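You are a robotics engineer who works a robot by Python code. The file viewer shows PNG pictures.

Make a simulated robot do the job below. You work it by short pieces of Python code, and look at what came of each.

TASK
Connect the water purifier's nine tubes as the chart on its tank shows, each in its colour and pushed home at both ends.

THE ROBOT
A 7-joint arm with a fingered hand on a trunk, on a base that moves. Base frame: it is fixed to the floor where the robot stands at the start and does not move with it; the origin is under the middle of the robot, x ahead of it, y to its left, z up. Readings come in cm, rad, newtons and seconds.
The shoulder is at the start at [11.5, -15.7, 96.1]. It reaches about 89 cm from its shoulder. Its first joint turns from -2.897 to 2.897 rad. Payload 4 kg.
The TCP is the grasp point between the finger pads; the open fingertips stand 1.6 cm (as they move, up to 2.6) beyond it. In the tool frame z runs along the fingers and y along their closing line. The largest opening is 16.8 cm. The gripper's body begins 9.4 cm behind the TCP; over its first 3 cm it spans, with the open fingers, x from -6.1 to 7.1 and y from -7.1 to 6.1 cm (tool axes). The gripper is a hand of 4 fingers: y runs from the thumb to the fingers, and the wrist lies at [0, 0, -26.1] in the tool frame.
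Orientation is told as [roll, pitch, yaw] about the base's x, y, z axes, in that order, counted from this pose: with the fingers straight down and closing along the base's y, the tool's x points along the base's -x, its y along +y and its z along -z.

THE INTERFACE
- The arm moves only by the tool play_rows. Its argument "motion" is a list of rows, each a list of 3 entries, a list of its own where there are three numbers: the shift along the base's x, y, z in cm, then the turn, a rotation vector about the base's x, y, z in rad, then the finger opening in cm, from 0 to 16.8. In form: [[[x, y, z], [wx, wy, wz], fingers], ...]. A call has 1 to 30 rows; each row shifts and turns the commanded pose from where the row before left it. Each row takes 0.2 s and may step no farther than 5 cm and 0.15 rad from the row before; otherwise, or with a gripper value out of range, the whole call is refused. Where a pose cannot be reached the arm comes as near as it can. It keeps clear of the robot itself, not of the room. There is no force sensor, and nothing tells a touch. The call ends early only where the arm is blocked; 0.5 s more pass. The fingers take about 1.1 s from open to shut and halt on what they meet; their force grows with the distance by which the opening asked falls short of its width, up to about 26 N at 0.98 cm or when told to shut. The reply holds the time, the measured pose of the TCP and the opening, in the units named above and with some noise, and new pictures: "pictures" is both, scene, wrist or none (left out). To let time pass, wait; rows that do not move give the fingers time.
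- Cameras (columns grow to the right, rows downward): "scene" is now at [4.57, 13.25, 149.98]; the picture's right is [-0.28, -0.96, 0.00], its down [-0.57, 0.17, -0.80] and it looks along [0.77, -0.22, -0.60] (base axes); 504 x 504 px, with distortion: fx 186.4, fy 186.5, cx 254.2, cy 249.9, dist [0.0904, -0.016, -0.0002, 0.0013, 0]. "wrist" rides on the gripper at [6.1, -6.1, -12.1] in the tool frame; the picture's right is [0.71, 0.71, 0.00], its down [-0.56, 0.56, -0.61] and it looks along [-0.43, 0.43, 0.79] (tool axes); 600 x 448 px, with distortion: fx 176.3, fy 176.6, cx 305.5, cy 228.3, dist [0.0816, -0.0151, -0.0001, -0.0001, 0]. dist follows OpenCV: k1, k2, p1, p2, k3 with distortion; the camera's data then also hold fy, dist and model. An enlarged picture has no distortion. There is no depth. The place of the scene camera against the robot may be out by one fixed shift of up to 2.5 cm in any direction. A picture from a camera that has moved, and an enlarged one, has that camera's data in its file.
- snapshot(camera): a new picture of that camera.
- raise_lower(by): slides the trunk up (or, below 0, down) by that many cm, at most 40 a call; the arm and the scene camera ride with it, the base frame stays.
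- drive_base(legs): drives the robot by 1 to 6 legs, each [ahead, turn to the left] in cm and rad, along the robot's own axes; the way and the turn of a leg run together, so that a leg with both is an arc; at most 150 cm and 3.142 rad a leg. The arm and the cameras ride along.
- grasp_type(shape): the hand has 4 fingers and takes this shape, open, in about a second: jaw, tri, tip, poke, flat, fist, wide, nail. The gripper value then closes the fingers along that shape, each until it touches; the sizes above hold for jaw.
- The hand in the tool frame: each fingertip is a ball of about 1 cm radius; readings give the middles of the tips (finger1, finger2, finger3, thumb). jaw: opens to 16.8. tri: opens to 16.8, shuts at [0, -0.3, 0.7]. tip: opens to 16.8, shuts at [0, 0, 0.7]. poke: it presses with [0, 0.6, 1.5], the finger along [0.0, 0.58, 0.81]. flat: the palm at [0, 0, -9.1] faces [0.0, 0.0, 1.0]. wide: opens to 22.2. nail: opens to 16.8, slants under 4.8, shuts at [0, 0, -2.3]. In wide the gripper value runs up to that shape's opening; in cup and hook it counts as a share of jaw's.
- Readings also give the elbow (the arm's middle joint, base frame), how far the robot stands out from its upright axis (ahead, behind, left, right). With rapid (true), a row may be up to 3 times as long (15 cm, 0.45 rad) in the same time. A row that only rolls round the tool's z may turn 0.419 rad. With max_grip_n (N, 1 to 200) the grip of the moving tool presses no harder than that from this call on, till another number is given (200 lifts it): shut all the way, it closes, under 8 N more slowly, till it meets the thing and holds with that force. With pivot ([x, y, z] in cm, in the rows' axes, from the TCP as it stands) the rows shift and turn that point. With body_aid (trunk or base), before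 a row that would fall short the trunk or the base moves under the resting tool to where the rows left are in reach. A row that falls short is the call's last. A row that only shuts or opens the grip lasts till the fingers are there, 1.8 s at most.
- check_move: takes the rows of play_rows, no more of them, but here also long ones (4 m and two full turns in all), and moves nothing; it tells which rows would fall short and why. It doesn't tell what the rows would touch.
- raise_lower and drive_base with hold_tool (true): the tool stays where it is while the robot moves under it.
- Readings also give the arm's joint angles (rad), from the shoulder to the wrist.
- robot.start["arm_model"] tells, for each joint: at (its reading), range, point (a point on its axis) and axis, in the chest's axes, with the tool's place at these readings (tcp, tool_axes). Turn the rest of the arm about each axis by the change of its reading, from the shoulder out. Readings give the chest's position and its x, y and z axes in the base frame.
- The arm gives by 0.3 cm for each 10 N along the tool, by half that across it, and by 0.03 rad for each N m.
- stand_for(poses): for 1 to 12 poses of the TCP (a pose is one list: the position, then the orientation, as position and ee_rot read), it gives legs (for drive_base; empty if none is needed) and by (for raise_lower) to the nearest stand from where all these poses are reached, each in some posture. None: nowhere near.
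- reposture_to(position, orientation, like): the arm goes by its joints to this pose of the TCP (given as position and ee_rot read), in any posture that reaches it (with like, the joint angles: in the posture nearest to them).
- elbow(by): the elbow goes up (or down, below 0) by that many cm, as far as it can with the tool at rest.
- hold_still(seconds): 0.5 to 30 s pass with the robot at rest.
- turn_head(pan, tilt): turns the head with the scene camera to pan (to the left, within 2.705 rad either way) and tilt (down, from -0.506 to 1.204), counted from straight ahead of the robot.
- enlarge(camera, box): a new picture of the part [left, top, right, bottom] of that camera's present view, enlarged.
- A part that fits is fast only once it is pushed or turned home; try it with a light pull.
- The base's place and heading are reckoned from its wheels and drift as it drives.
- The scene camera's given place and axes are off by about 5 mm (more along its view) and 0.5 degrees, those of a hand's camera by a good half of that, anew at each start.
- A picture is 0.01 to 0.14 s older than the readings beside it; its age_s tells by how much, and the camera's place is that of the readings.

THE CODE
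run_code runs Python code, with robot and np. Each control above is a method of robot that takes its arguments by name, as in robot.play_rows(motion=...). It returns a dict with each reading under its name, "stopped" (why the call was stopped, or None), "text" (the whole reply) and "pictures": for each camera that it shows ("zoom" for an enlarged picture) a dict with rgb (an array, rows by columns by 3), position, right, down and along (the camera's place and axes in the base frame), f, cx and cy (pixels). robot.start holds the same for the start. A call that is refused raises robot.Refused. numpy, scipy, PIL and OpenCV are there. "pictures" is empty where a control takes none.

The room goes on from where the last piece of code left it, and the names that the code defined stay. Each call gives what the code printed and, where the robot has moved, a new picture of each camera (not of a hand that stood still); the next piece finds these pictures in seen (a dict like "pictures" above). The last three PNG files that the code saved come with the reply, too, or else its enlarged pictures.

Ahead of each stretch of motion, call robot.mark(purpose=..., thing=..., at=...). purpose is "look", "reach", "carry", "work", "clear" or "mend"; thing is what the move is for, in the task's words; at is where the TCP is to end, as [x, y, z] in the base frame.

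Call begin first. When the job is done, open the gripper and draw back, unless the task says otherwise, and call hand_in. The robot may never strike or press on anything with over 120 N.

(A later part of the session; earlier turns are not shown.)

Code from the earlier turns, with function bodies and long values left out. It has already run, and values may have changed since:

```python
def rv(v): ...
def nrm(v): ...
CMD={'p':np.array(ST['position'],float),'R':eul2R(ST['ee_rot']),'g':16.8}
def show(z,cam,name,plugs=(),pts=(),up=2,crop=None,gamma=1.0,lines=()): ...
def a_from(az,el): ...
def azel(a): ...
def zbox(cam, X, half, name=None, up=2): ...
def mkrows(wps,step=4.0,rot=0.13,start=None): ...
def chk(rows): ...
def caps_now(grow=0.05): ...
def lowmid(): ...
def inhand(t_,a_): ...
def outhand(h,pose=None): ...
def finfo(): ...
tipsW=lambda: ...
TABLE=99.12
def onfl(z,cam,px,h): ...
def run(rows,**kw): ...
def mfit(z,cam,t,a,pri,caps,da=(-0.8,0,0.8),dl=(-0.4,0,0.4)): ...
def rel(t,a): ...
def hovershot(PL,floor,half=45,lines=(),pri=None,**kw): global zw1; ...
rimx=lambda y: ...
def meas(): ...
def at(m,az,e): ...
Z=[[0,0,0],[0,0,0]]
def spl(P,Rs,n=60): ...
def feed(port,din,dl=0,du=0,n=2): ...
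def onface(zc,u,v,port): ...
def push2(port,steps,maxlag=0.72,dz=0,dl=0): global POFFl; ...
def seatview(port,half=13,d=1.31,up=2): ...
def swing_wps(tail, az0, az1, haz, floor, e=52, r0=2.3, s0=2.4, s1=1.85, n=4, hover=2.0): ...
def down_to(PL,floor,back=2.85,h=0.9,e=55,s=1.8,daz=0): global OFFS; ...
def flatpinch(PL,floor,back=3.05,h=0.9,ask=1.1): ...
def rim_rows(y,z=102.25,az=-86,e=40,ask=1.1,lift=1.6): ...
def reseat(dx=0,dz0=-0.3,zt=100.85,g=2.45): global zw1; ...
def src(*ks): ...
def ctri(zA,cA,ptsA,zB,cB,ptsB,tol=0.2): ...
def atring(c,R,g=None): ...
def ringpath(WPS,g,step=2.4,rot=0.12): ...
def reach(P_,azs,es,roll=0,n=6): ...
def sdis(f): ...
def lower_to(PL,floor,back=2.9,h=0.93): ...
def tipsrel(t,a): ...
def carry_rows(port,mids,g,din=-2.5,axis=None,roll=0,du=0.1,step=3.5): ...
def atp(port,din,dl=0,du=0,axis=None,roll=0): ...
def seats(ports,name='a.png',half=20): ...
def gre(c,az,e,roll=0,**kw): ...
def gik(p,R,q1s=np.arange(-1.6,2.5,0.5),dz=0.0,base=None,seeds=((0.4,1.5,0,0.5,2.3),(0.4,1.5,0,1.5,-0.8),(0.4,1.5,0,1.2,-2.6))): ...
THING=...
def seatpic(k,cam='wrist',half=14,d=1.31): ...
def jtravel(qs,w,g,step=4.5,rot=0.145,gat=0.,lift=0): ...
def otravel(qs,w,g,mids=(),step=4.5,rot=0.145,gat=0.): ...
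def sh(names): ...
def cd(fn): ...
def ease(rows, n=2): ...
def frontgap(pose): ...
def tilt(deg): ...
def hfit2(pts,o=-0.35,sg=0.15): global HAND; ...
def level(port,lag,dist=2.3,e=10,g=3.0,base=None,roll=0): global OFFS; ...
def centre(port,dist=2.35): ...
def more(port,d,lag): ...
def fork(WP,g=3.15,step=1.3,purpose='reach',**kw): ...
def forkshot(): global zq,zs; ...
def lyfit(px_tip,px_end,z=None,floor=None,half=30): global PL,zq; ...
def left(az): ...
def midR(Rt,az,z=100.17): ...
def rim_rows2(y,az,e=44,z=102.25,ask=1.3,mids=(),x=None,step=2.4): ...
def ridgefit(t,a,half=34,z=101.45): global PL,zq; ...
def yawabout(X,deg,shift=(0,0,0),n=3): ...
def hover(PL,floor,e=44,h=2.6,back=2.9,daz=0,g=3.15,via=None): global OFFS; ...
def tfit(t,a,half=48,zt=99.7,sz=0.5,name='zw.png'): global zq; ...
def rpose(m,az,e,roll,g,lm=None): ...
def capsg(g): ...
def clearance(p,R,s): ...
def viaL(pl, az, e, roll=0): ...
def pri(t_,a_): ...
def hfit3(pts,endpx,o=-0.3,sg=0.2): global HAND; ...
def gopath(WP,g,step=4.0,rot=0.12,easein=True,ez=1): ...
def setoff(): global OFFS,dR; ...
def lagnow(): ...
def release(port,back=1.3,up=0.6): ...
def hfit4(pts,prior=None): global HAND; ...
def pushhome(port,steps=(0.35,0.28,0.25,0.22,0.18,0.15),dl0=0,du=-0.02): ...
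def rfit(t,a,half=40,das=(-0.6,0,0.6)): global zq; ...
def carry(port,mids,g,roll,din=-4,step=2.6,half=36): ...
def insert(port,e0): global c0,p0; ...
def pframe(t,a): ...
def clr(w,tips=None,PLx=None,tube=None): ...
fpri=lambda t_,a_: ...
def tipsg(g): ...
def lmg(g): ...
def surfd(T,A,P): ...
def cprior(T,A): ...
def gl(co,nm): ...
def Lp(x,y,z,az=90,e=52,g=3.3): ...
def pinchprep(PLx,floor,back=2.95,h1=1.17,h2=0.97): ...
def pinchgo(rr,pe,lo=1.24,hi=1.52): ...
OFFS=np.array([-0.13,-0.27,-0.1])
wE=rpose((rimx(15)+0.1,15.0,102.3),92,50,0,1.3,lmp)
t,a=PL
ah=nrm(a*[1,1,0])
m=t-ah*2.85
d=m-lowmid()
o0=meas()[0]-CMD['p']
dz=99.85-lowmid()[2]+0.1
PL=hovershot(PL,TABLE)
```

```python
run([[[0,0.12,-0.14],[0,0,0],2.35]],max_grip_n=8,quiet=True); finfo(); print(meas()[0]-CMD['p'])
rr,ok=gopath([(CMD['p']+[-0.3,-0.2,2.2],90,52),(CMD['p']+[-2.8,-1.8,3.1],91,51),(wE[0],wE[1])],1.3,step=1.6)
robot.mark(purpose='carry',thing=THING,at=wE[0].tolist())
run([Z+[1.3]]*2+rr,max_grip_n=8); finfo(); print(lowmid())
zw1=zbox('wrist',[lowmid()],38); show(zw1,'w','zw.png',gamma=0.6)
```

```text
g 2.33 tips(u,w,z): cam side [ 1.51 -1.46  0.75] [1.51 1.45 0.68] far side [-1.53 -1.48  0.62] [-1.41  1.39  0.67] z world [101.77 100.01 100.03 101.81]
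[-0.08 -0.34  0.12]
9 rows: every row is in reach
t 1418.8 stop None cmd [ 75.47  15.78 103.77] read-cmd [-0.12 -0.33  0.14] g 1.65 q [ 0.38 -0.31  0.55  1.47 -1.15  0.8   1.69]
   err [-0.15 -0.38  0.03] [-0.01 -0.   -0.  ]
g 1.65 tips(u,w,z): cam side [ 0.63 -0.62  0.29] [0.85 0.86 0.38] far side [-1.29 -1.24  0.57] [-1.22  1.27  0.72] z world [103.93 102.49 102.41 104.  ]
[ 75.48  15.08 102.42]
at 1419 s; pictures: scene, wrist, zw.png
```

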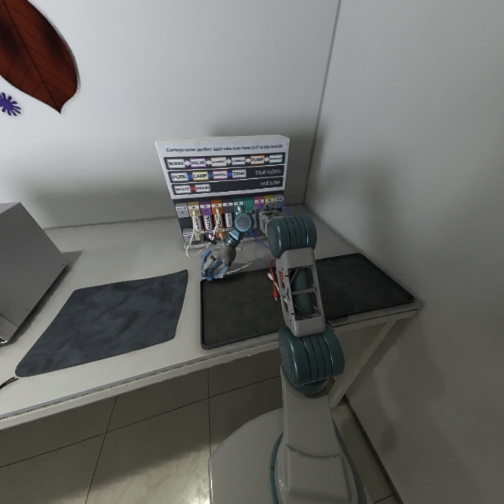

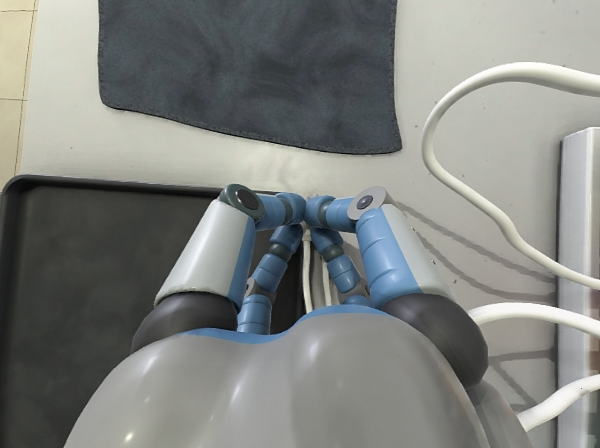

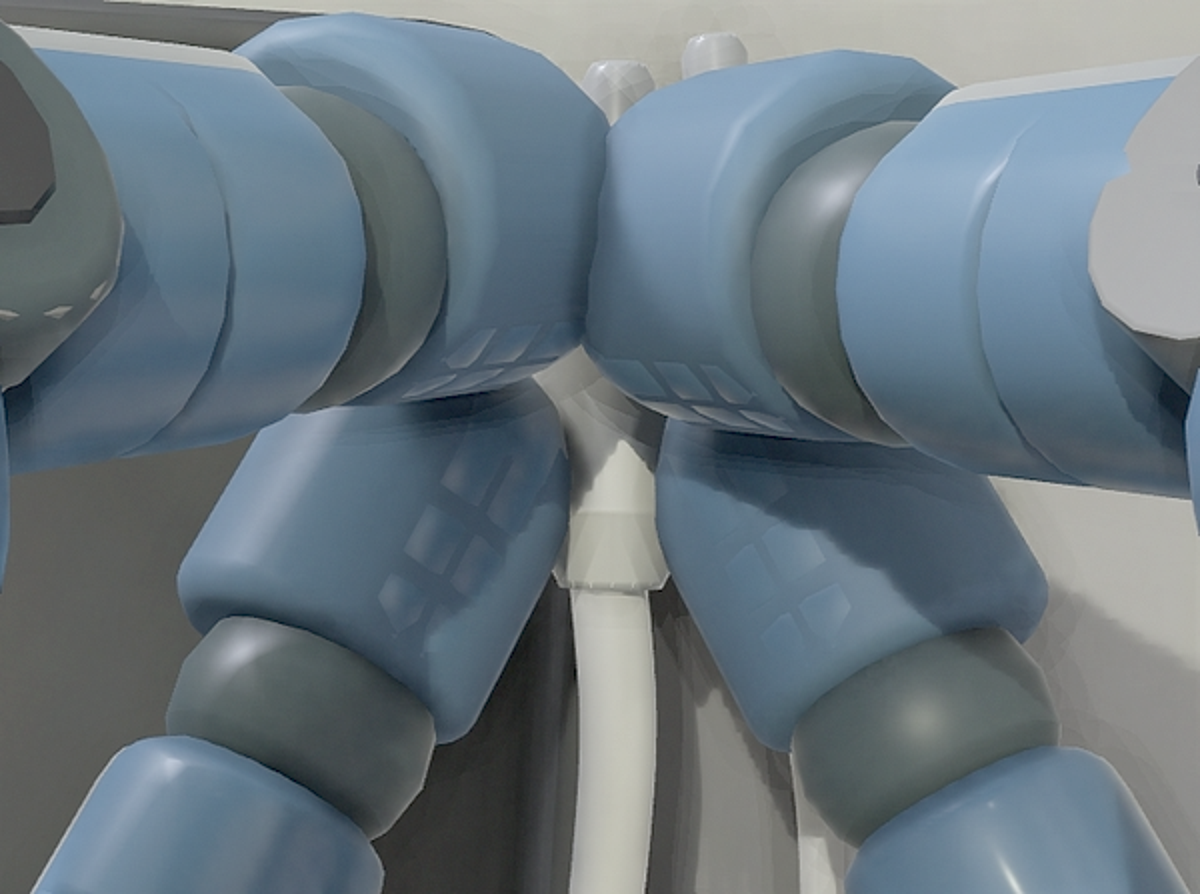

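```python
print(onfl(zw1,'w',[(520,780),(640,780)],100.7),rimx(12))
def ridgeseat(xc,ytip,az,e0,roll=0,sgn=1,dz0=-0.6,e1=41,back=3.75,z1=100.82):
    global OFFS,PL
    lm_=lowmid(); o_=meas()[0]-CMD['p']
    run([[[(xc-lm_[0])*0.7,0,dz0*0.6],[0,0,0],CMD['g']],[[(xc-lm_[0])*0.3,0,dz0*0.4],[0,0,0],CMD['g']]],max_grip_n=8,quiet=True)
    run([Z+[2.95]],max_grip_n=2,quiet=True)
    OFFS=0.5*(o_+meas()[0]-CMD['p']); OFFS[2]=min(OFFS[2],o_[2])-0.1
    y1=ytip-sgn*back; lm_=lowmid(); g=2.95
    WP_=[rpose((xc,0.5*(lm_[1]+y1),0.4*lm_[2]+0.6*z1),az,0.55*e0+0.45*e1,roll,g,lmg(g)),rpose((xc,y1,z1),az,e1,roll,g,lmg(g))]
    rows=mkrows([(w[0],w[1],g) for w in WP_],step=0.5,rot=0.07)
    if 'every row' in chk(rows)['text']: run(rows,max_grip_n=2)
    finfo(); print(lowmid())
    a0=np.array([np.cos(np.radians(az)),np.sin(np.radians(az)),0])
    PL=rfit(np.array([xc,ytip,101.5]),a0); print(rel(*PL))
robot.mark(purpose='work',thing=THING,at=(CMD['p']+[-0.2,-0.5,-1.6]).tolist())
ridgeseat(75.28,18.32,91,50)
```

```text
[[ 74.84  12.35 100.7 ]
 [ 75.86  12.38 100.7 ]] 75.17439999999999
4 rows: every row is in reach
t 1423.2 stop None cmd [ 75.37  15.4  102.71] read-cmd [-0.12 -0.32  0.05] g 3.04 q [ 0.43 -0.29  0.62  1.53 -1.22  0.66  1.61]
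   err [ 0.03 -0.26  0.01] [-0.  0. -0.]
g 3.04 tips(u,w,z): cam side [ 1.77 -1.73  0.69] [1.74 1.65 0.54] far side [-1.58 -1.6   0.61] [-1.74  1.73  0.76] z world [103.6  101.13 100.91 103.68]
[ 75.34  14.56 101.02]
fit tip [ 74.74  17.39 102.89] az,el [ 99.7 -33.3] n [38] med 1.5 sd [0.01 0.03 0.07] [0.28 0.51] {}
score 25.7
tips back,left,up [[1.17, -2.24, 0.09], [1.67, -1.76, -3.2], [1.12, 1.53, -3.09], [0.89, 1.13, 0.36]] dist [2.24 3.65 3.45 1.19]
hinge [ 75.32  14.01 105.14]
[ 1.39 -0.11 -3.15]
at 1423 s; pictures: scene, wrist, zw.png
```

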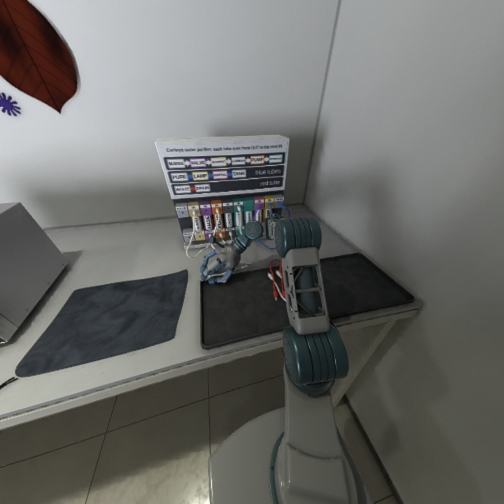

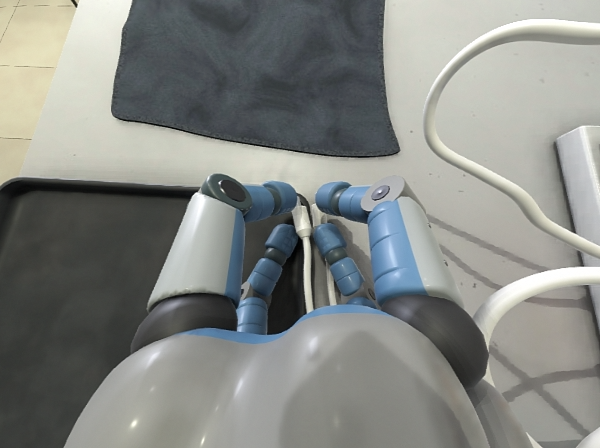

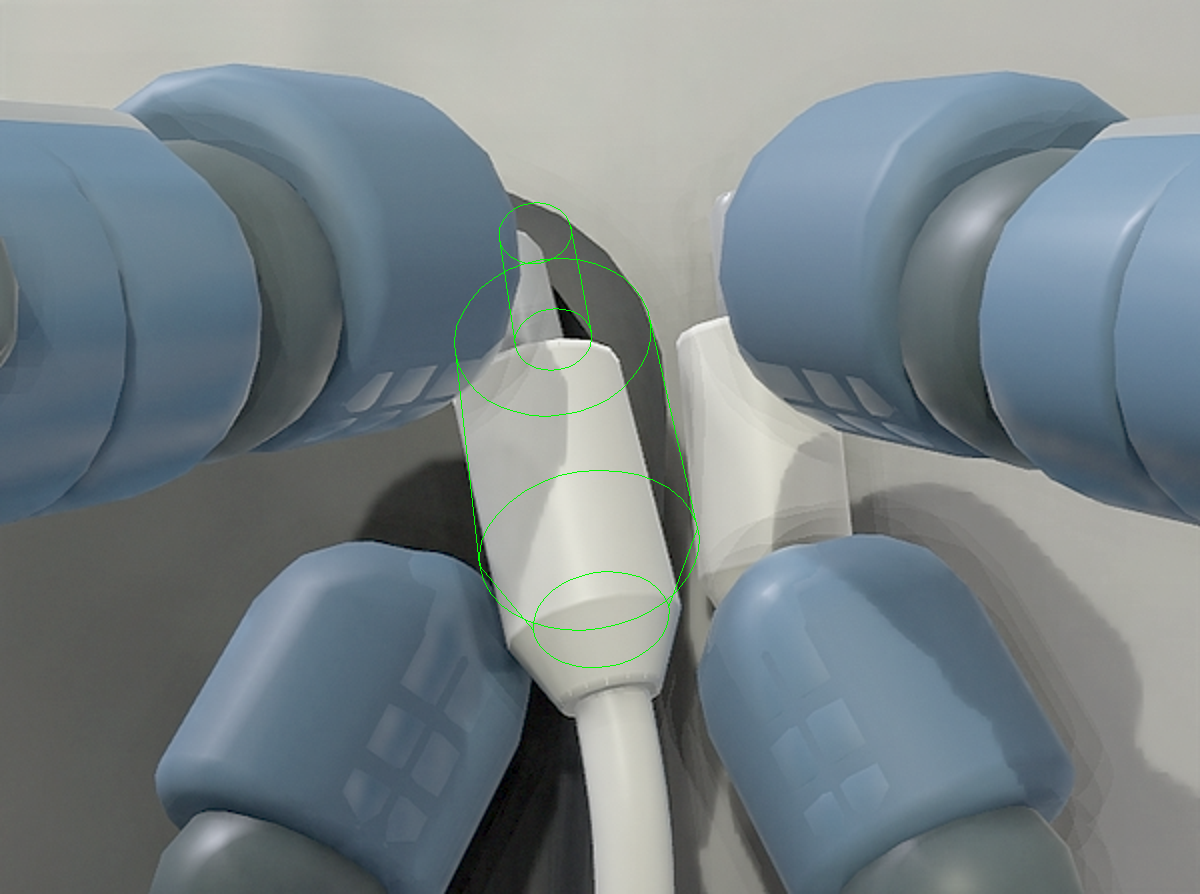

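```python
zq=zbox('wrist',[np.array([75.28,18.32,101.5])-np.array([-0.017,1,0])*2.2],40)
X=onfl(zq,'w',[(512,240,101.0),(612,703,101.5)],101)
PL=mfit(zq,'w',X[0],nrm(X[0]-X[1]),lambda t_,a_:[((t_-3.3*a_)[2]-101.45)/0.12],caps_now(-0.03),da=(0,),dl=(0,)); tipsrel(*PL); print(PL[0]-4.11*PL[1],rel(*PL))
show(zq,'w','zw.png',[PL],gamma=0.6)
print(onfl(zq,'w',[(722,195),(700,570),(850,530),(680,335)],99.82))
```

```text
fit tip [ 74.42  17.95 101.09] az,el [103.4 -11.1] n [53] med 0.46 sd [0.01 0.01 0.04] [0.14 0.73] {}
score 49.8
tips back,left,up [[2.14, -2.35, 2.14], [3.81, -1.73, -0.71], [3.05, 1.51, -0.78], [1.56, 0.98, 2.33]] dist [3.18 1.87 1.7  2.53]
[ 75.36  14.03 101.88] [ 3.43 -0.11 -0.75]
[[76.31 19.   99.82]
 [76.14 15.45 99.82]
 [77.48 15.84 99.82]
 [75.94 17.64 99.82]]
at 1423 s; pictures: zw.png
```

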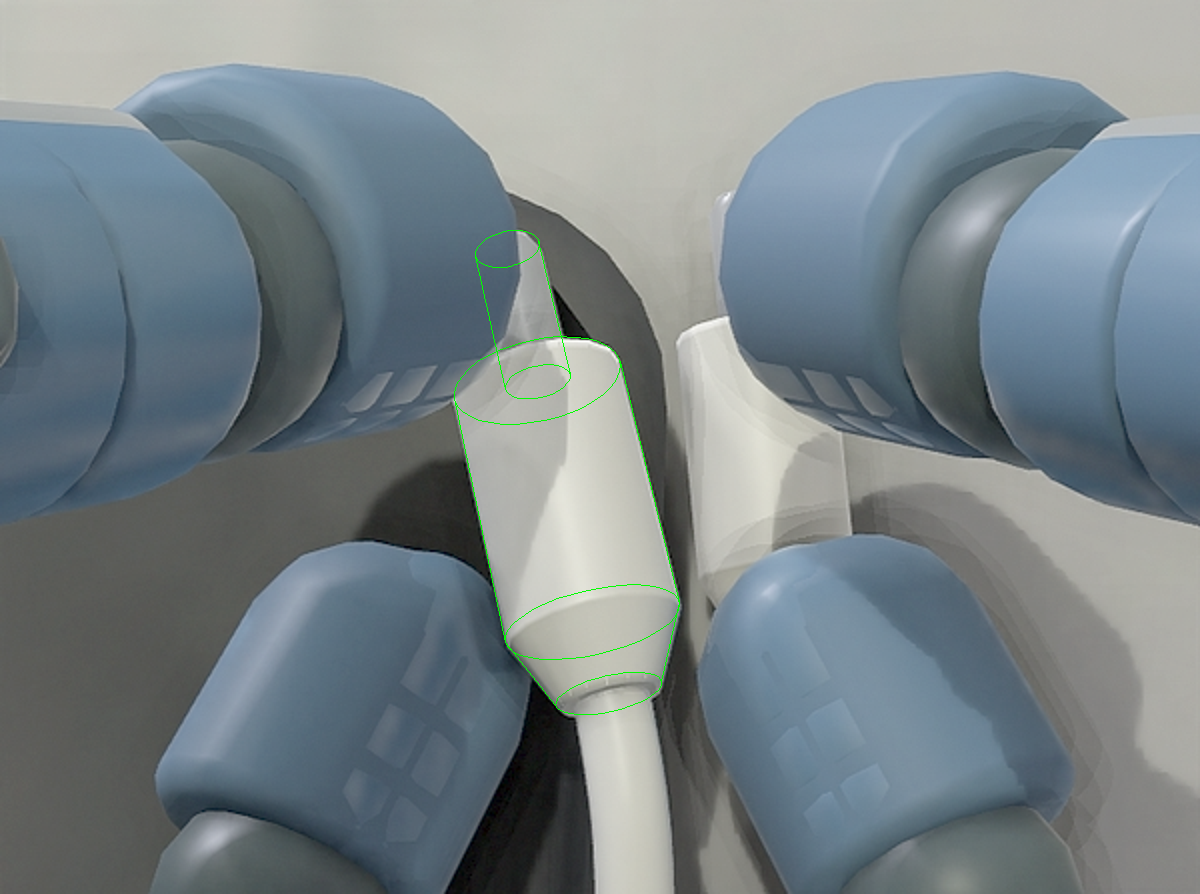

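```python
g=2.95; OFFS=np.array([-0.05,-0.3,-0.02])
w=rpose((75.3,14.32,101.08),101,47,-5,g,lmg(g))
rows=mkrows([(w[0],w[1],g)],step=0.5,rot=0.06)
if 'every row' in chk(rows)['text']: run(rows,max_grip_n=2)
finfo(); print(lowmid())
def cfit(PLx):
    z_=zbox('wrist',[PLx[0]-PLx[1]*2.3],40)
    P_=mfit(z_,'w',*PLx,lambda t_,a_:[((t_-3.3*a_)[2]-101.5)/0.15],caps_now(-0.03),da=(0,),dl=(0,)); tipsrel(*P_); print(P_[0]-4.11*P_[1],rel(*P_))
    show(z_,'w','zw.png',[P_],gamma=0.6); return P_
PL=cfit(PL)
```

```text
4 rows: every row is in reach
t 1424.6 stop None cmd [ 75.04  15.39 102.78] read-cmd [ 0.04 -0.21 -0.13] g 3.02 q [ 0.39 -0.3   0.63  1.43 -1.23  0.78  1.52]
   err [-0.08 -0.22 -0.18] [-0.01  0.   -0.01]
g 3.02 tips(u,w,z): cam side [ 1.77 -1.73  0.69] [1.74 1.65 0.54] far side [-1.74 -1.74  0.76] [-1.74  1.73  0.76] z world [103.44 101.01 100.72 103.24]
[ 75.25  14.45 100.87]
fit tip [ 74.66  17.79 101.71] az,el [ 95.9 -21. ] n [41] med 1.11 sd [0.01 0.03 0.05] [0.28 1.12] {}
score 28.7
tips back,left,up [[1.3, -1.54, 1.35], [2.77, -1.96, -1.81], [2.94, 1.48, -2.19], [1.61, 1.82, 1.02]] dist [2.05 2.67 2.64 2.09]
[ 75.06  13.97 103.18] [ 2.85 -0.24 -2.  ]
at 1425 s; pictures: scene, wrist, zw.png
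```

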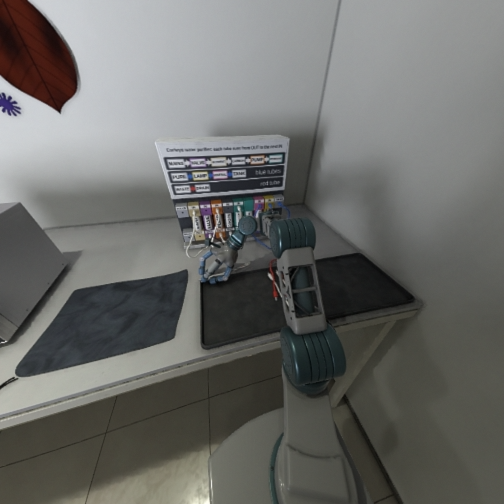

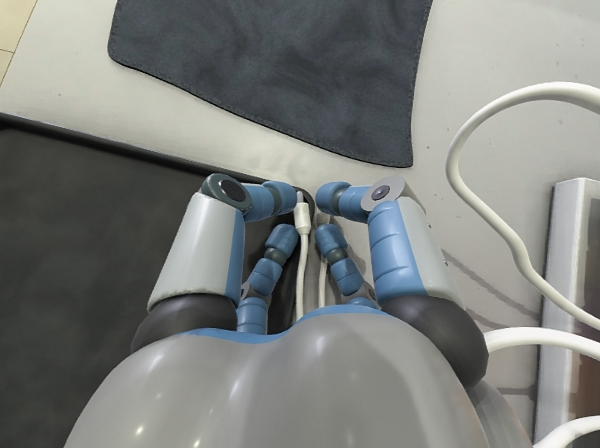

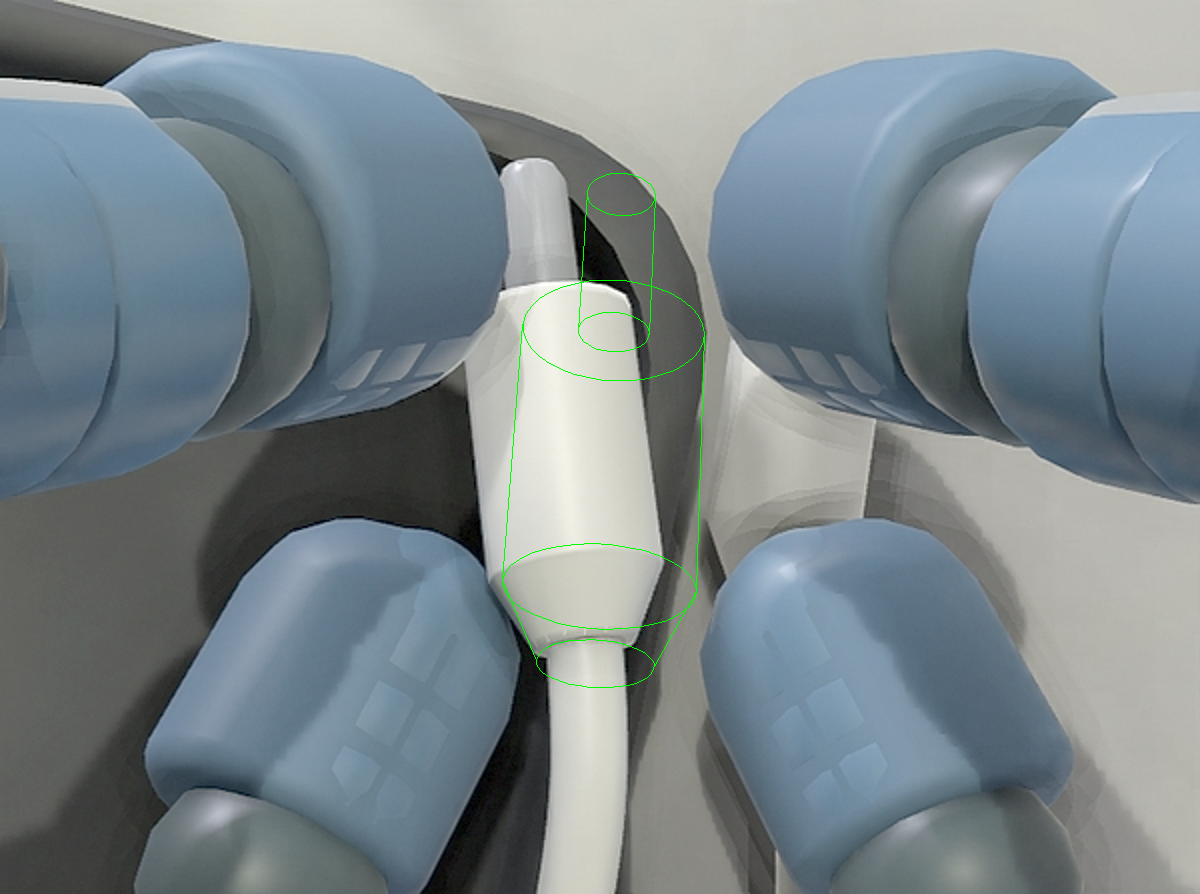

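```python
def cfit(PLx,px=None):
    z_=zbox('wrist',[PLx[0]-PLx[1]*2.3],40)
    if px is not None:
        X=onfl(z_,'w',px,101); PLx=(X[0],nrm(X[0]-X[1]))
    P_=mfit(z_,'w',*PLx,lambda t_,a_:[((t_-3.3*a_)[2]-101.5)/0.1],caps_now(-0.03),da=(0,),dl=(0,)); tipsrel(*P_); print(P_[0]-4.11*P_[1],rel(*P_))
    show(z_,'w','zw.png',[P_],gamma=0.6); return P_
PL=(np.array([74.42,17.95,101.09]),a_from(np.radians(103.4),np.radians(-11.1)))
PL=cfit(PL,[(532,170,100.95),(585,648,101.7)])
```

```text
fit tip [ 73.91  18.08 100.89] az,el [106.4 -10.8] n [60] med 0.42 sd [0.   0.01 0.03] [0.11 0.46] {}
score 56.6
tips back,left,up [[1.94, -2.02, 2.23], [3.98, -1.98, -0.63], [3.59, 1.45, -0.85], [1.7, 1.36, 2.07]] dist [3.01 2.08 1.68 2.48]
[ 75.04  14.2  101.66] [ 3.79 -0.27 -0.74]
at 1425 s; pictures: zw.png
```

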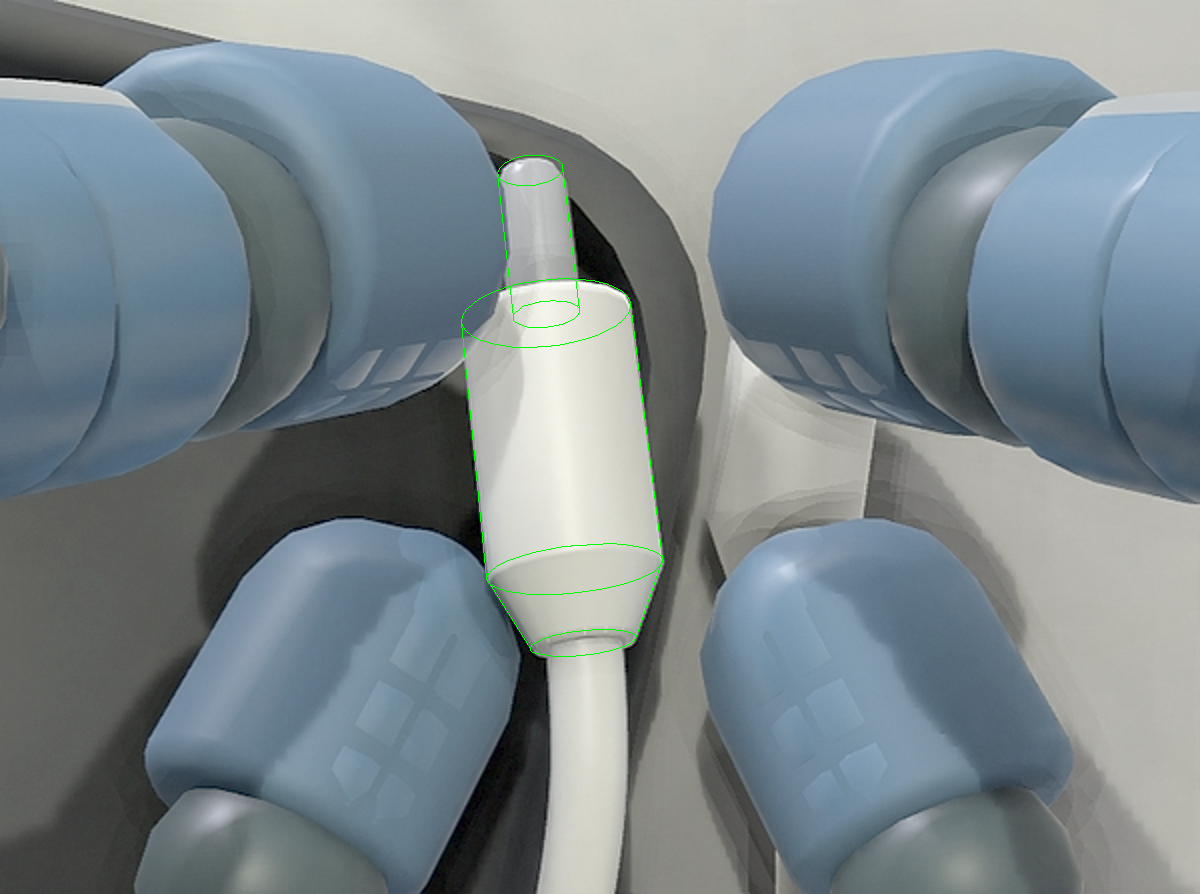

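```python
robot.mark(purpose='reach',thing=THING,at=CMD['p'].tolist())
run([[[-0.08,0,0.03],[0,0,0],2.0],Z+[1.4]],max_grip_n=8,quiet=True); finfo()
robot.mark(purpose='carry',thing=THING,at=(CMD['p']+[0,0,3]).tolist())
run([[[0,0,0.15],[0,0,0],0.7],[[0,0,0.4],[0,0,0],0.7],[[0,0,0.9],[0,0,-0.03],0.7],[[0,0,1.4],[0,0,-0.06],0.7]],max_grip_n=14,quiet=True); finfo()
t0=PL[0]+[0.4,0.2,3.2]
zw1=zbox('wrist',[t0-PL[1]*2.4],36); show(zw1,'w','zw.png',gamma=0.6)
zs=zbox('scene',[t0-PL[1]*2.4],20); show(zs,'s','zs.png',gamma=0.7)
```

```text
g 1.87 tips(u,w,z): cam side [ 0.88 -0.83  0.42] [1.   1.   0.43] far side [-1.   -0.96  0.54] [-1.05  1.1   0.53] z world [103.01 101.66 101.47 102.94]
g 1.64 tips(u,w,z): cam side [ 0.67 -0.78  0.35] [0.96 0.91 0.37] far side [-1.   -0.96  0.54] [-1.05  1.1   0.53] z world [105.88 104.62 104.41 105.92]
at 1428 s; pictures: scene, wrist, zw.png, zs.png
```

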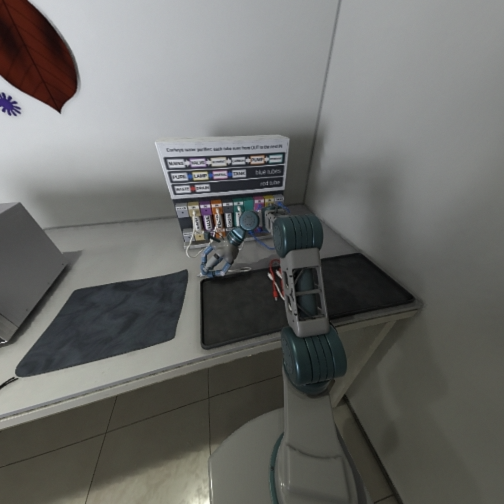

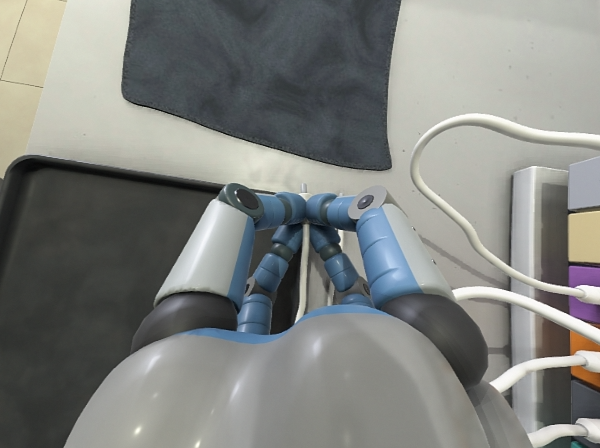

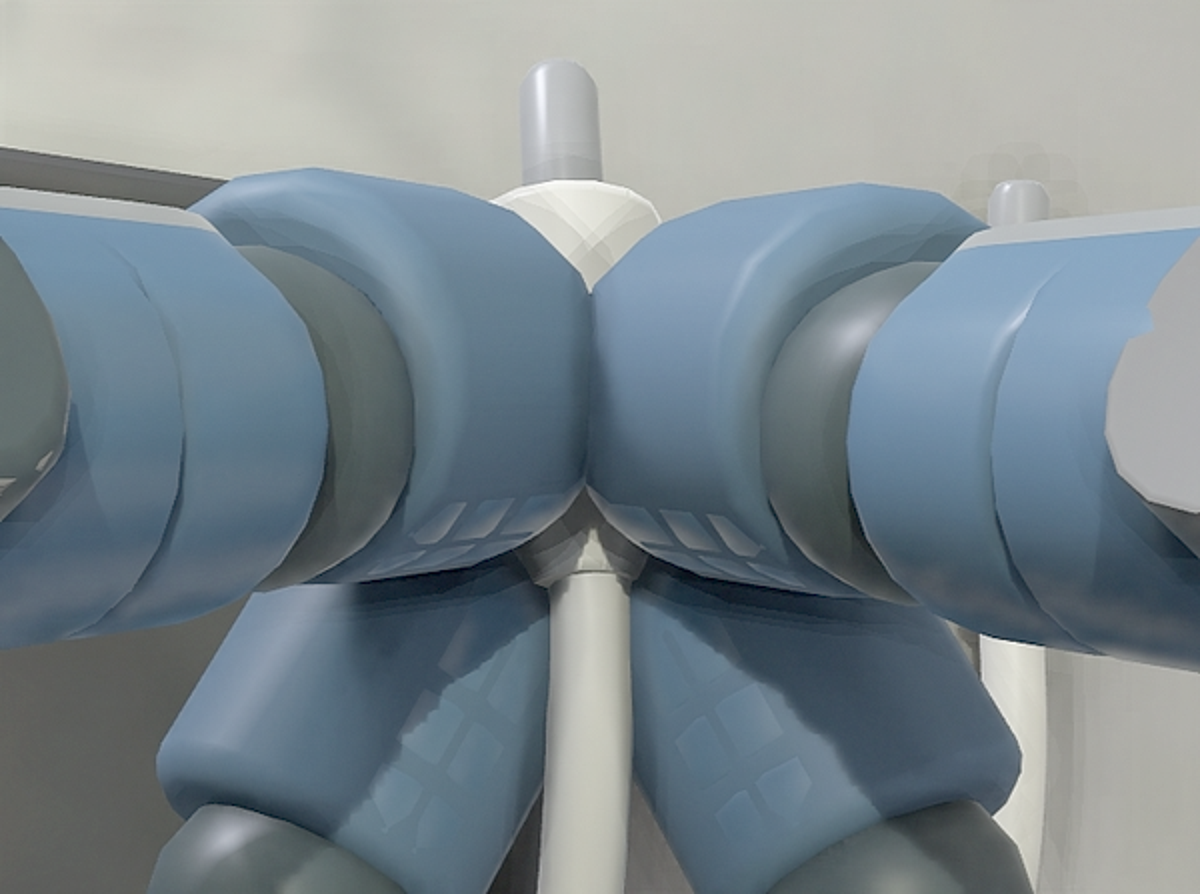

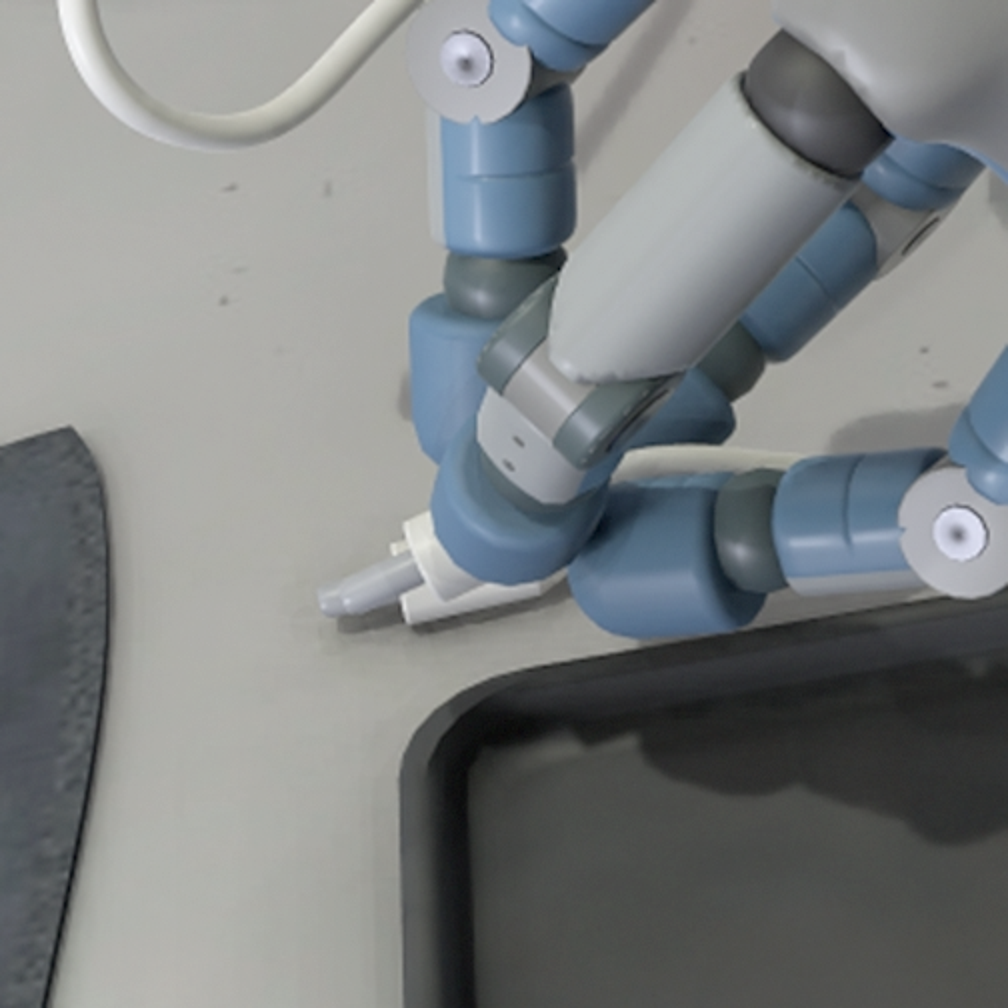

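```python
pts=[('tip',(557,59)),('pin',(520,100)),('pin',(523,175)),('pin',(598,100)),('pin',(602,175)),('front',(575,180)),('front',(520,187)),('front',(632,190)),('front',(658,212)),('front',(494,201)),('cone',(522,565)),('cone',(643,565)),('end',(590,571)),('end',(555,578)),('end',(625,574))]
X=onfl(zw1,'w',[(557,70,104.2),(588,590,105.2)],104)
HAND=inhand(X[0],nrm(X[0]-X[1])); PL=hfit4(pts); print(surfd(*PL,tipsW())); show(zw1,'w','zw.png',[PL],gamma=0.7)
```

```text
fit [ 74.38  19.01 103.92] [97.8 -9.3] res [ 4.3 -1.3 -0.8  1.3  1.6 -2.5 -2.7 -1.8 -0.8 -0.4 -4.8  4.9  1.7  3.6  2.1] sd [0.01 0.02 0.05] [0.19 0.71]
back 4.36 left 0.06 up -0.12 tip uwz [1.74 0.23 3.9 ] theta 37.9 lat 3.0
tips back,left,up [[3.5, -0.72, 1.4], [4.39, -0.96, -0.02], [4.32, 1.09, -0.21], [3.22, 0.97, 1.49]] dist [1.58 0.96 1.11 1.78]
[0.88 0.6  0.7  1.08]
at 1428 s; pictures: zw.png
```

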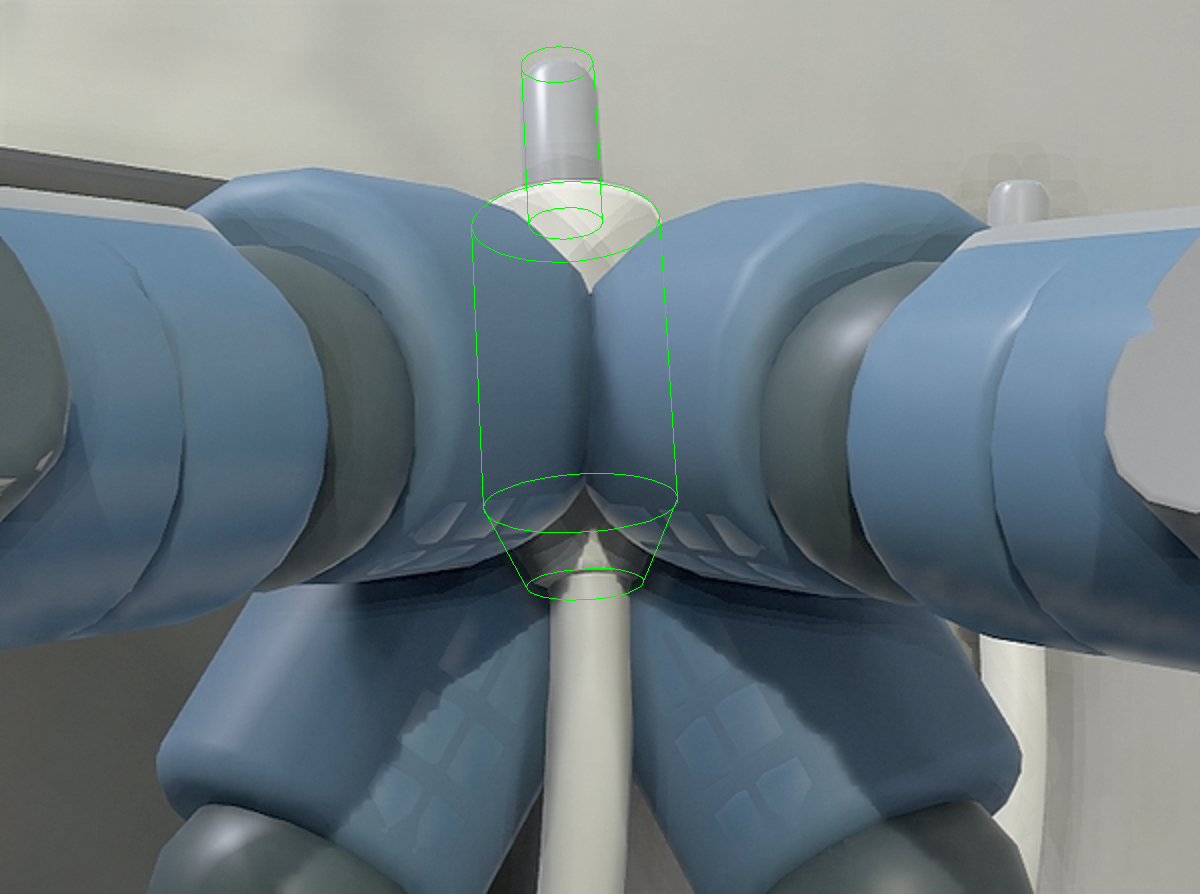

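```python
def placeplug(tip,axis,roll_about=0):
    """TCP command that puts the held plug at tip/axis by the least rotation"""
    tH,aH=outhand(HAND); v=np.cross(aH,axis); Q=rv(nrm(v)*np.arcsin(min(1,np.linalg.norm(v))))
    Q=rv(np.array(axis)*np.radians(roll_about))@Q
    p_,R_=meas(); o_=p_-CMD['p']
    return np.array(tip)+Q@(p_-tH)-o_,Q@CMD['R']
ax=a_from(np.radians(106),np.radians(-8))
wP=placeplug(np.array([74.0,18.38,101.12]),ax)
rows,ok=gopath([(wP[0]+[0,0,0.9],wP[1]),(wP[0],wP[1])],0.7,step=1.0,rot=0.06); print(ok)
if ok:
    robot.mark(purpose='mend',thing=THING,at=wP[0].tolist())
    run(rows,max_grip_n=14); print(outhand(HAND),lowmid())
    run([Z+[2.95]],max_grip_n=2,quiet=True); finfo()
    PL=cfit(outhand(HAND))
```

```text
7 rows: every row is in reach
True
t 1430.3 stop None cmd [ 75.16  14.84 102.78] read-cmd [-0.13 -0.41  0.09] g 1.65 q [ 0.36 -0.23  0.73  1.29 -1.39  0.82  1.62]
   err [-0.09 -0.31  0.05] [ 0.    0.01 -0.01]
(array([ 74.03,  18.35, 101.23]), array([-0.27,  0.95, -0.14])) [ 75.16  14.17 101.72]
g 2.84 tips(u,w,z): cam side [ 1.74 -1.77  0.63] [1.76 1.73 0.74] far side [-1.69 -1.66  0.63] [-1.65  1.72  0.66] z world [103.69 101.29 101.1  103.42]
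fit tip [ 74.17  17.89 102.34] az,el [106.6 -13.5] n [37] med 1.59 sd [0.01 0.04 0.09] [0.29 0.87] {}
score 19.3
tips back,left,up [[2.16, -1.72, 0.87], [3.98, -1.61, -2.03], [3.7, 1.75, -2.16], [1.81, 1.76, 0.67]] dist [1.93 2.59 2.78 1.89]
[ 75.31  14.06 103.3 ] [ 3.84  0.07 -2.1 ]
at 1431 s; pictures: scene, wrist, zw.png
```

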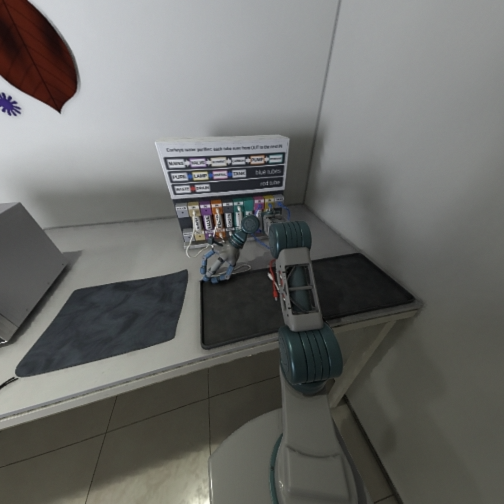

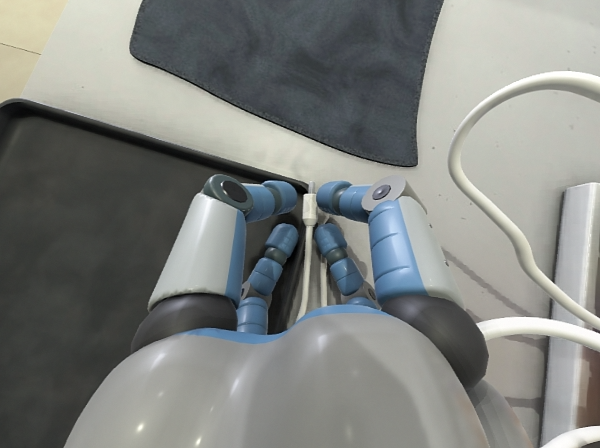

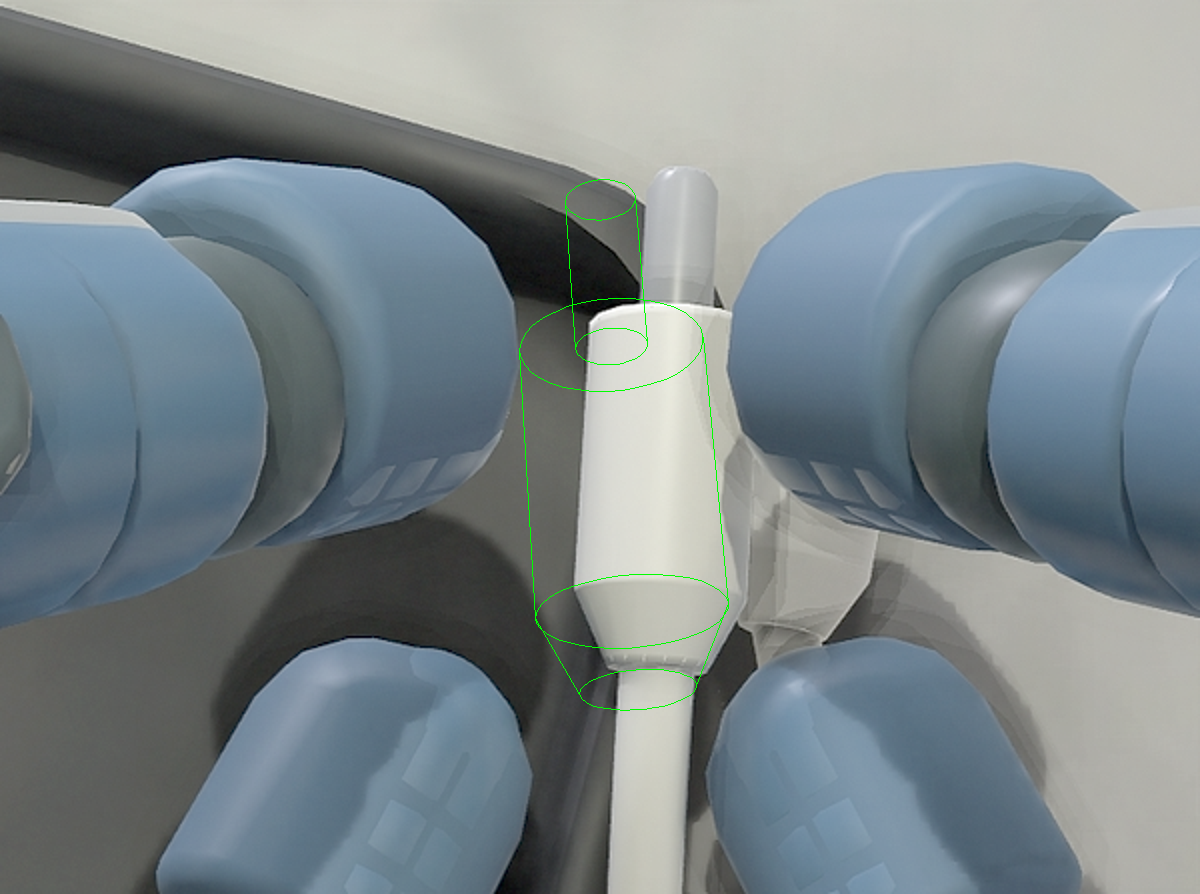

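```python
PL=cfit(outhand(HAND),[(682,175,101.4),(657,668,101.55)])
t,a=PL; l,u=pframe(t,a); m=t-a*3.45-u*0.62; print(m)
g=2.95; OFFS=np.array([-0.08,-0.3,0.0]); azp=np.degrees(azel(a)[0])
m[0]=0.5*m[0]+0.5*75.25
w1=rpose(0.5*(m+lowmid())+[0,0,0.1],azp+1,44,-10,g,lmg(g)); w=rpose(m,azp,42,-12,g,lmg(g))
rows=mkrows([(w1[0],w1[1],g),(w[0],w[1],g)],step=0.5,rot=0.06)
print(clr(w,tipsg(g),PL))
```

```text
fit tip [ 74.75  18.55 101.55] az,el [100.4  -1.3] n [63] med 0.5 sd [0.01 0.01 0.04] [0.15 0.6 ] {}
score 51.0
tips back,left,up [[2.29, -1.22, 2.09], [4.68, -1.39, -0.36], [4.8, 1.99, -0.56], [2.37, 2.27, 1.82]] dist [2.43 1.43 2.06 2.9 ]
[ 75.49  14.51 101.64] [ 4.74  0.3  -0.46]
[ 75.37  15.14 101.  ]
{'TR': [2.23, 3.84, 0.96], 'LR': [0.5, 1.33, 0.04], 'LL': [0.36, 0.01, 0.4], 'TL': [2.49, 2.63, 1.21]}
at 1431 s; pictures: zw.png
```

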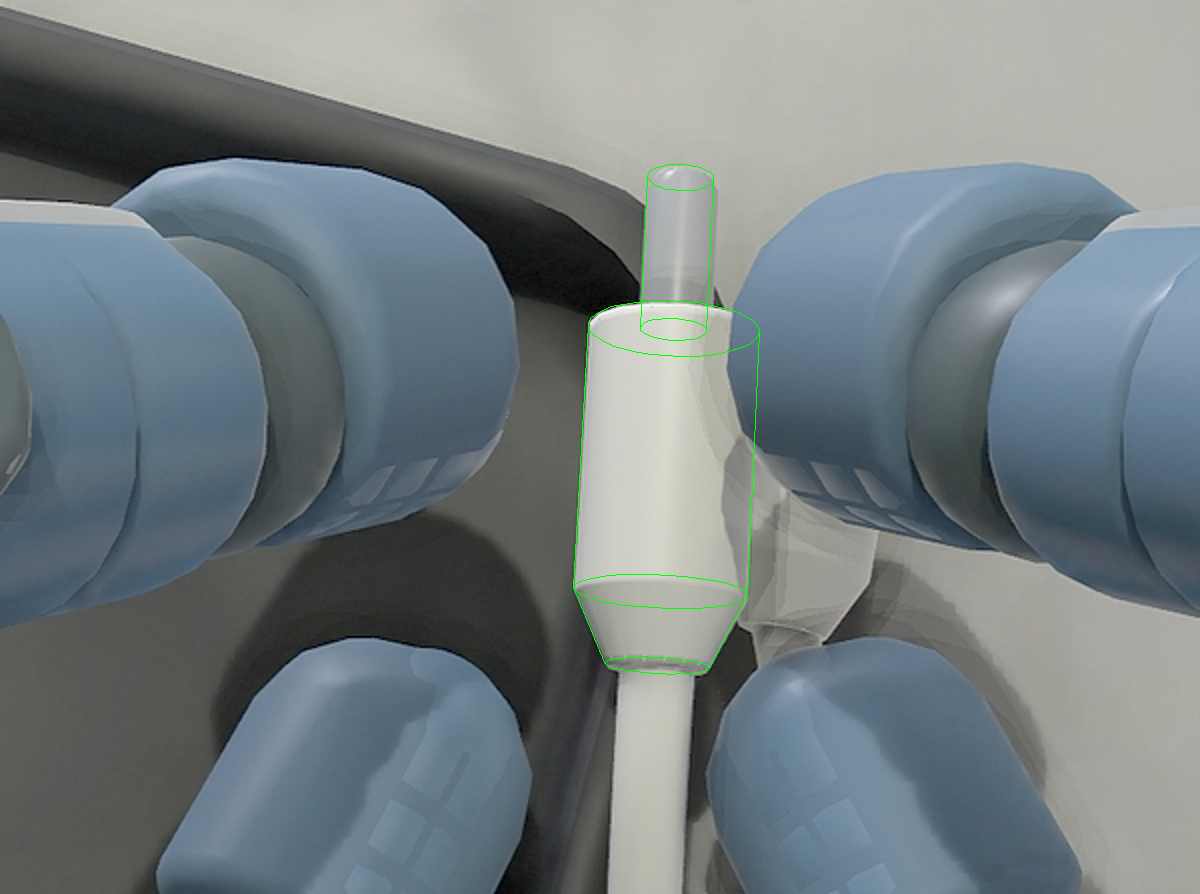

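```python
m[0]=75.47
w1=rpose(0.5*(m+lowmid())+[0.18,0,0.1],azp+1,44,-10,g,lmg(g)); w=rpose(m,azp,42,-12,g,lmg(g))
rows=mkrows([(w1[0],w1[1],g),(w[0],w[1],g)],step=0.5,rot=0.06)
robot.mark(purpose='reach',thing=THING,at=w[0].tolist())
if 'every row' in chk(rows)['text']: run(rows,max_grip_n=2)
finfo(); print(lowmid()); PL=cfit(PL)
```

```text
4 rows: every row is in reach
t 1432.5 stop None cmd [ 75.06  16.03 102.72] read-cmd [ 0.08 -0.33  0.03] g 2.84 q [ 0.45 -0.35  0.59  1.58 -1.18  0.62  1.32]
   err [-0.03 -0.27  0.01] [-0.    0.01 -0.01]
g 2.84 tips(u,w,z): cam side [ 1.74 -1.77  0.63] [1.78 1.73 0.66] far side [-1.69 -1.66  0.63] [-1.65  1.72  0.66] z world [103.93 101.42 100.75 103.24]
[ 75.45  15.19 101.08]
fit tip [ 74.73  18.59 101.53] az,el [100.1  -0.4] n [75] med 0.45 sd [0.01 0.01 0.03] [0.17 0.49] {}
score 61.6
tips back,left,up [[1.21, -1.35, 2.39], [3.5, -1.77, -0.13], [3.44, 1.54, -0.81], [1.16, 2.07, 1.7]] dist [2.75 1.77 1.74 2.68]
[ 75.45  14.54 101.56] [ 3.47 -0.11 -0.47]
at 1432 s; pictures: scene, wrist, zw.png
```

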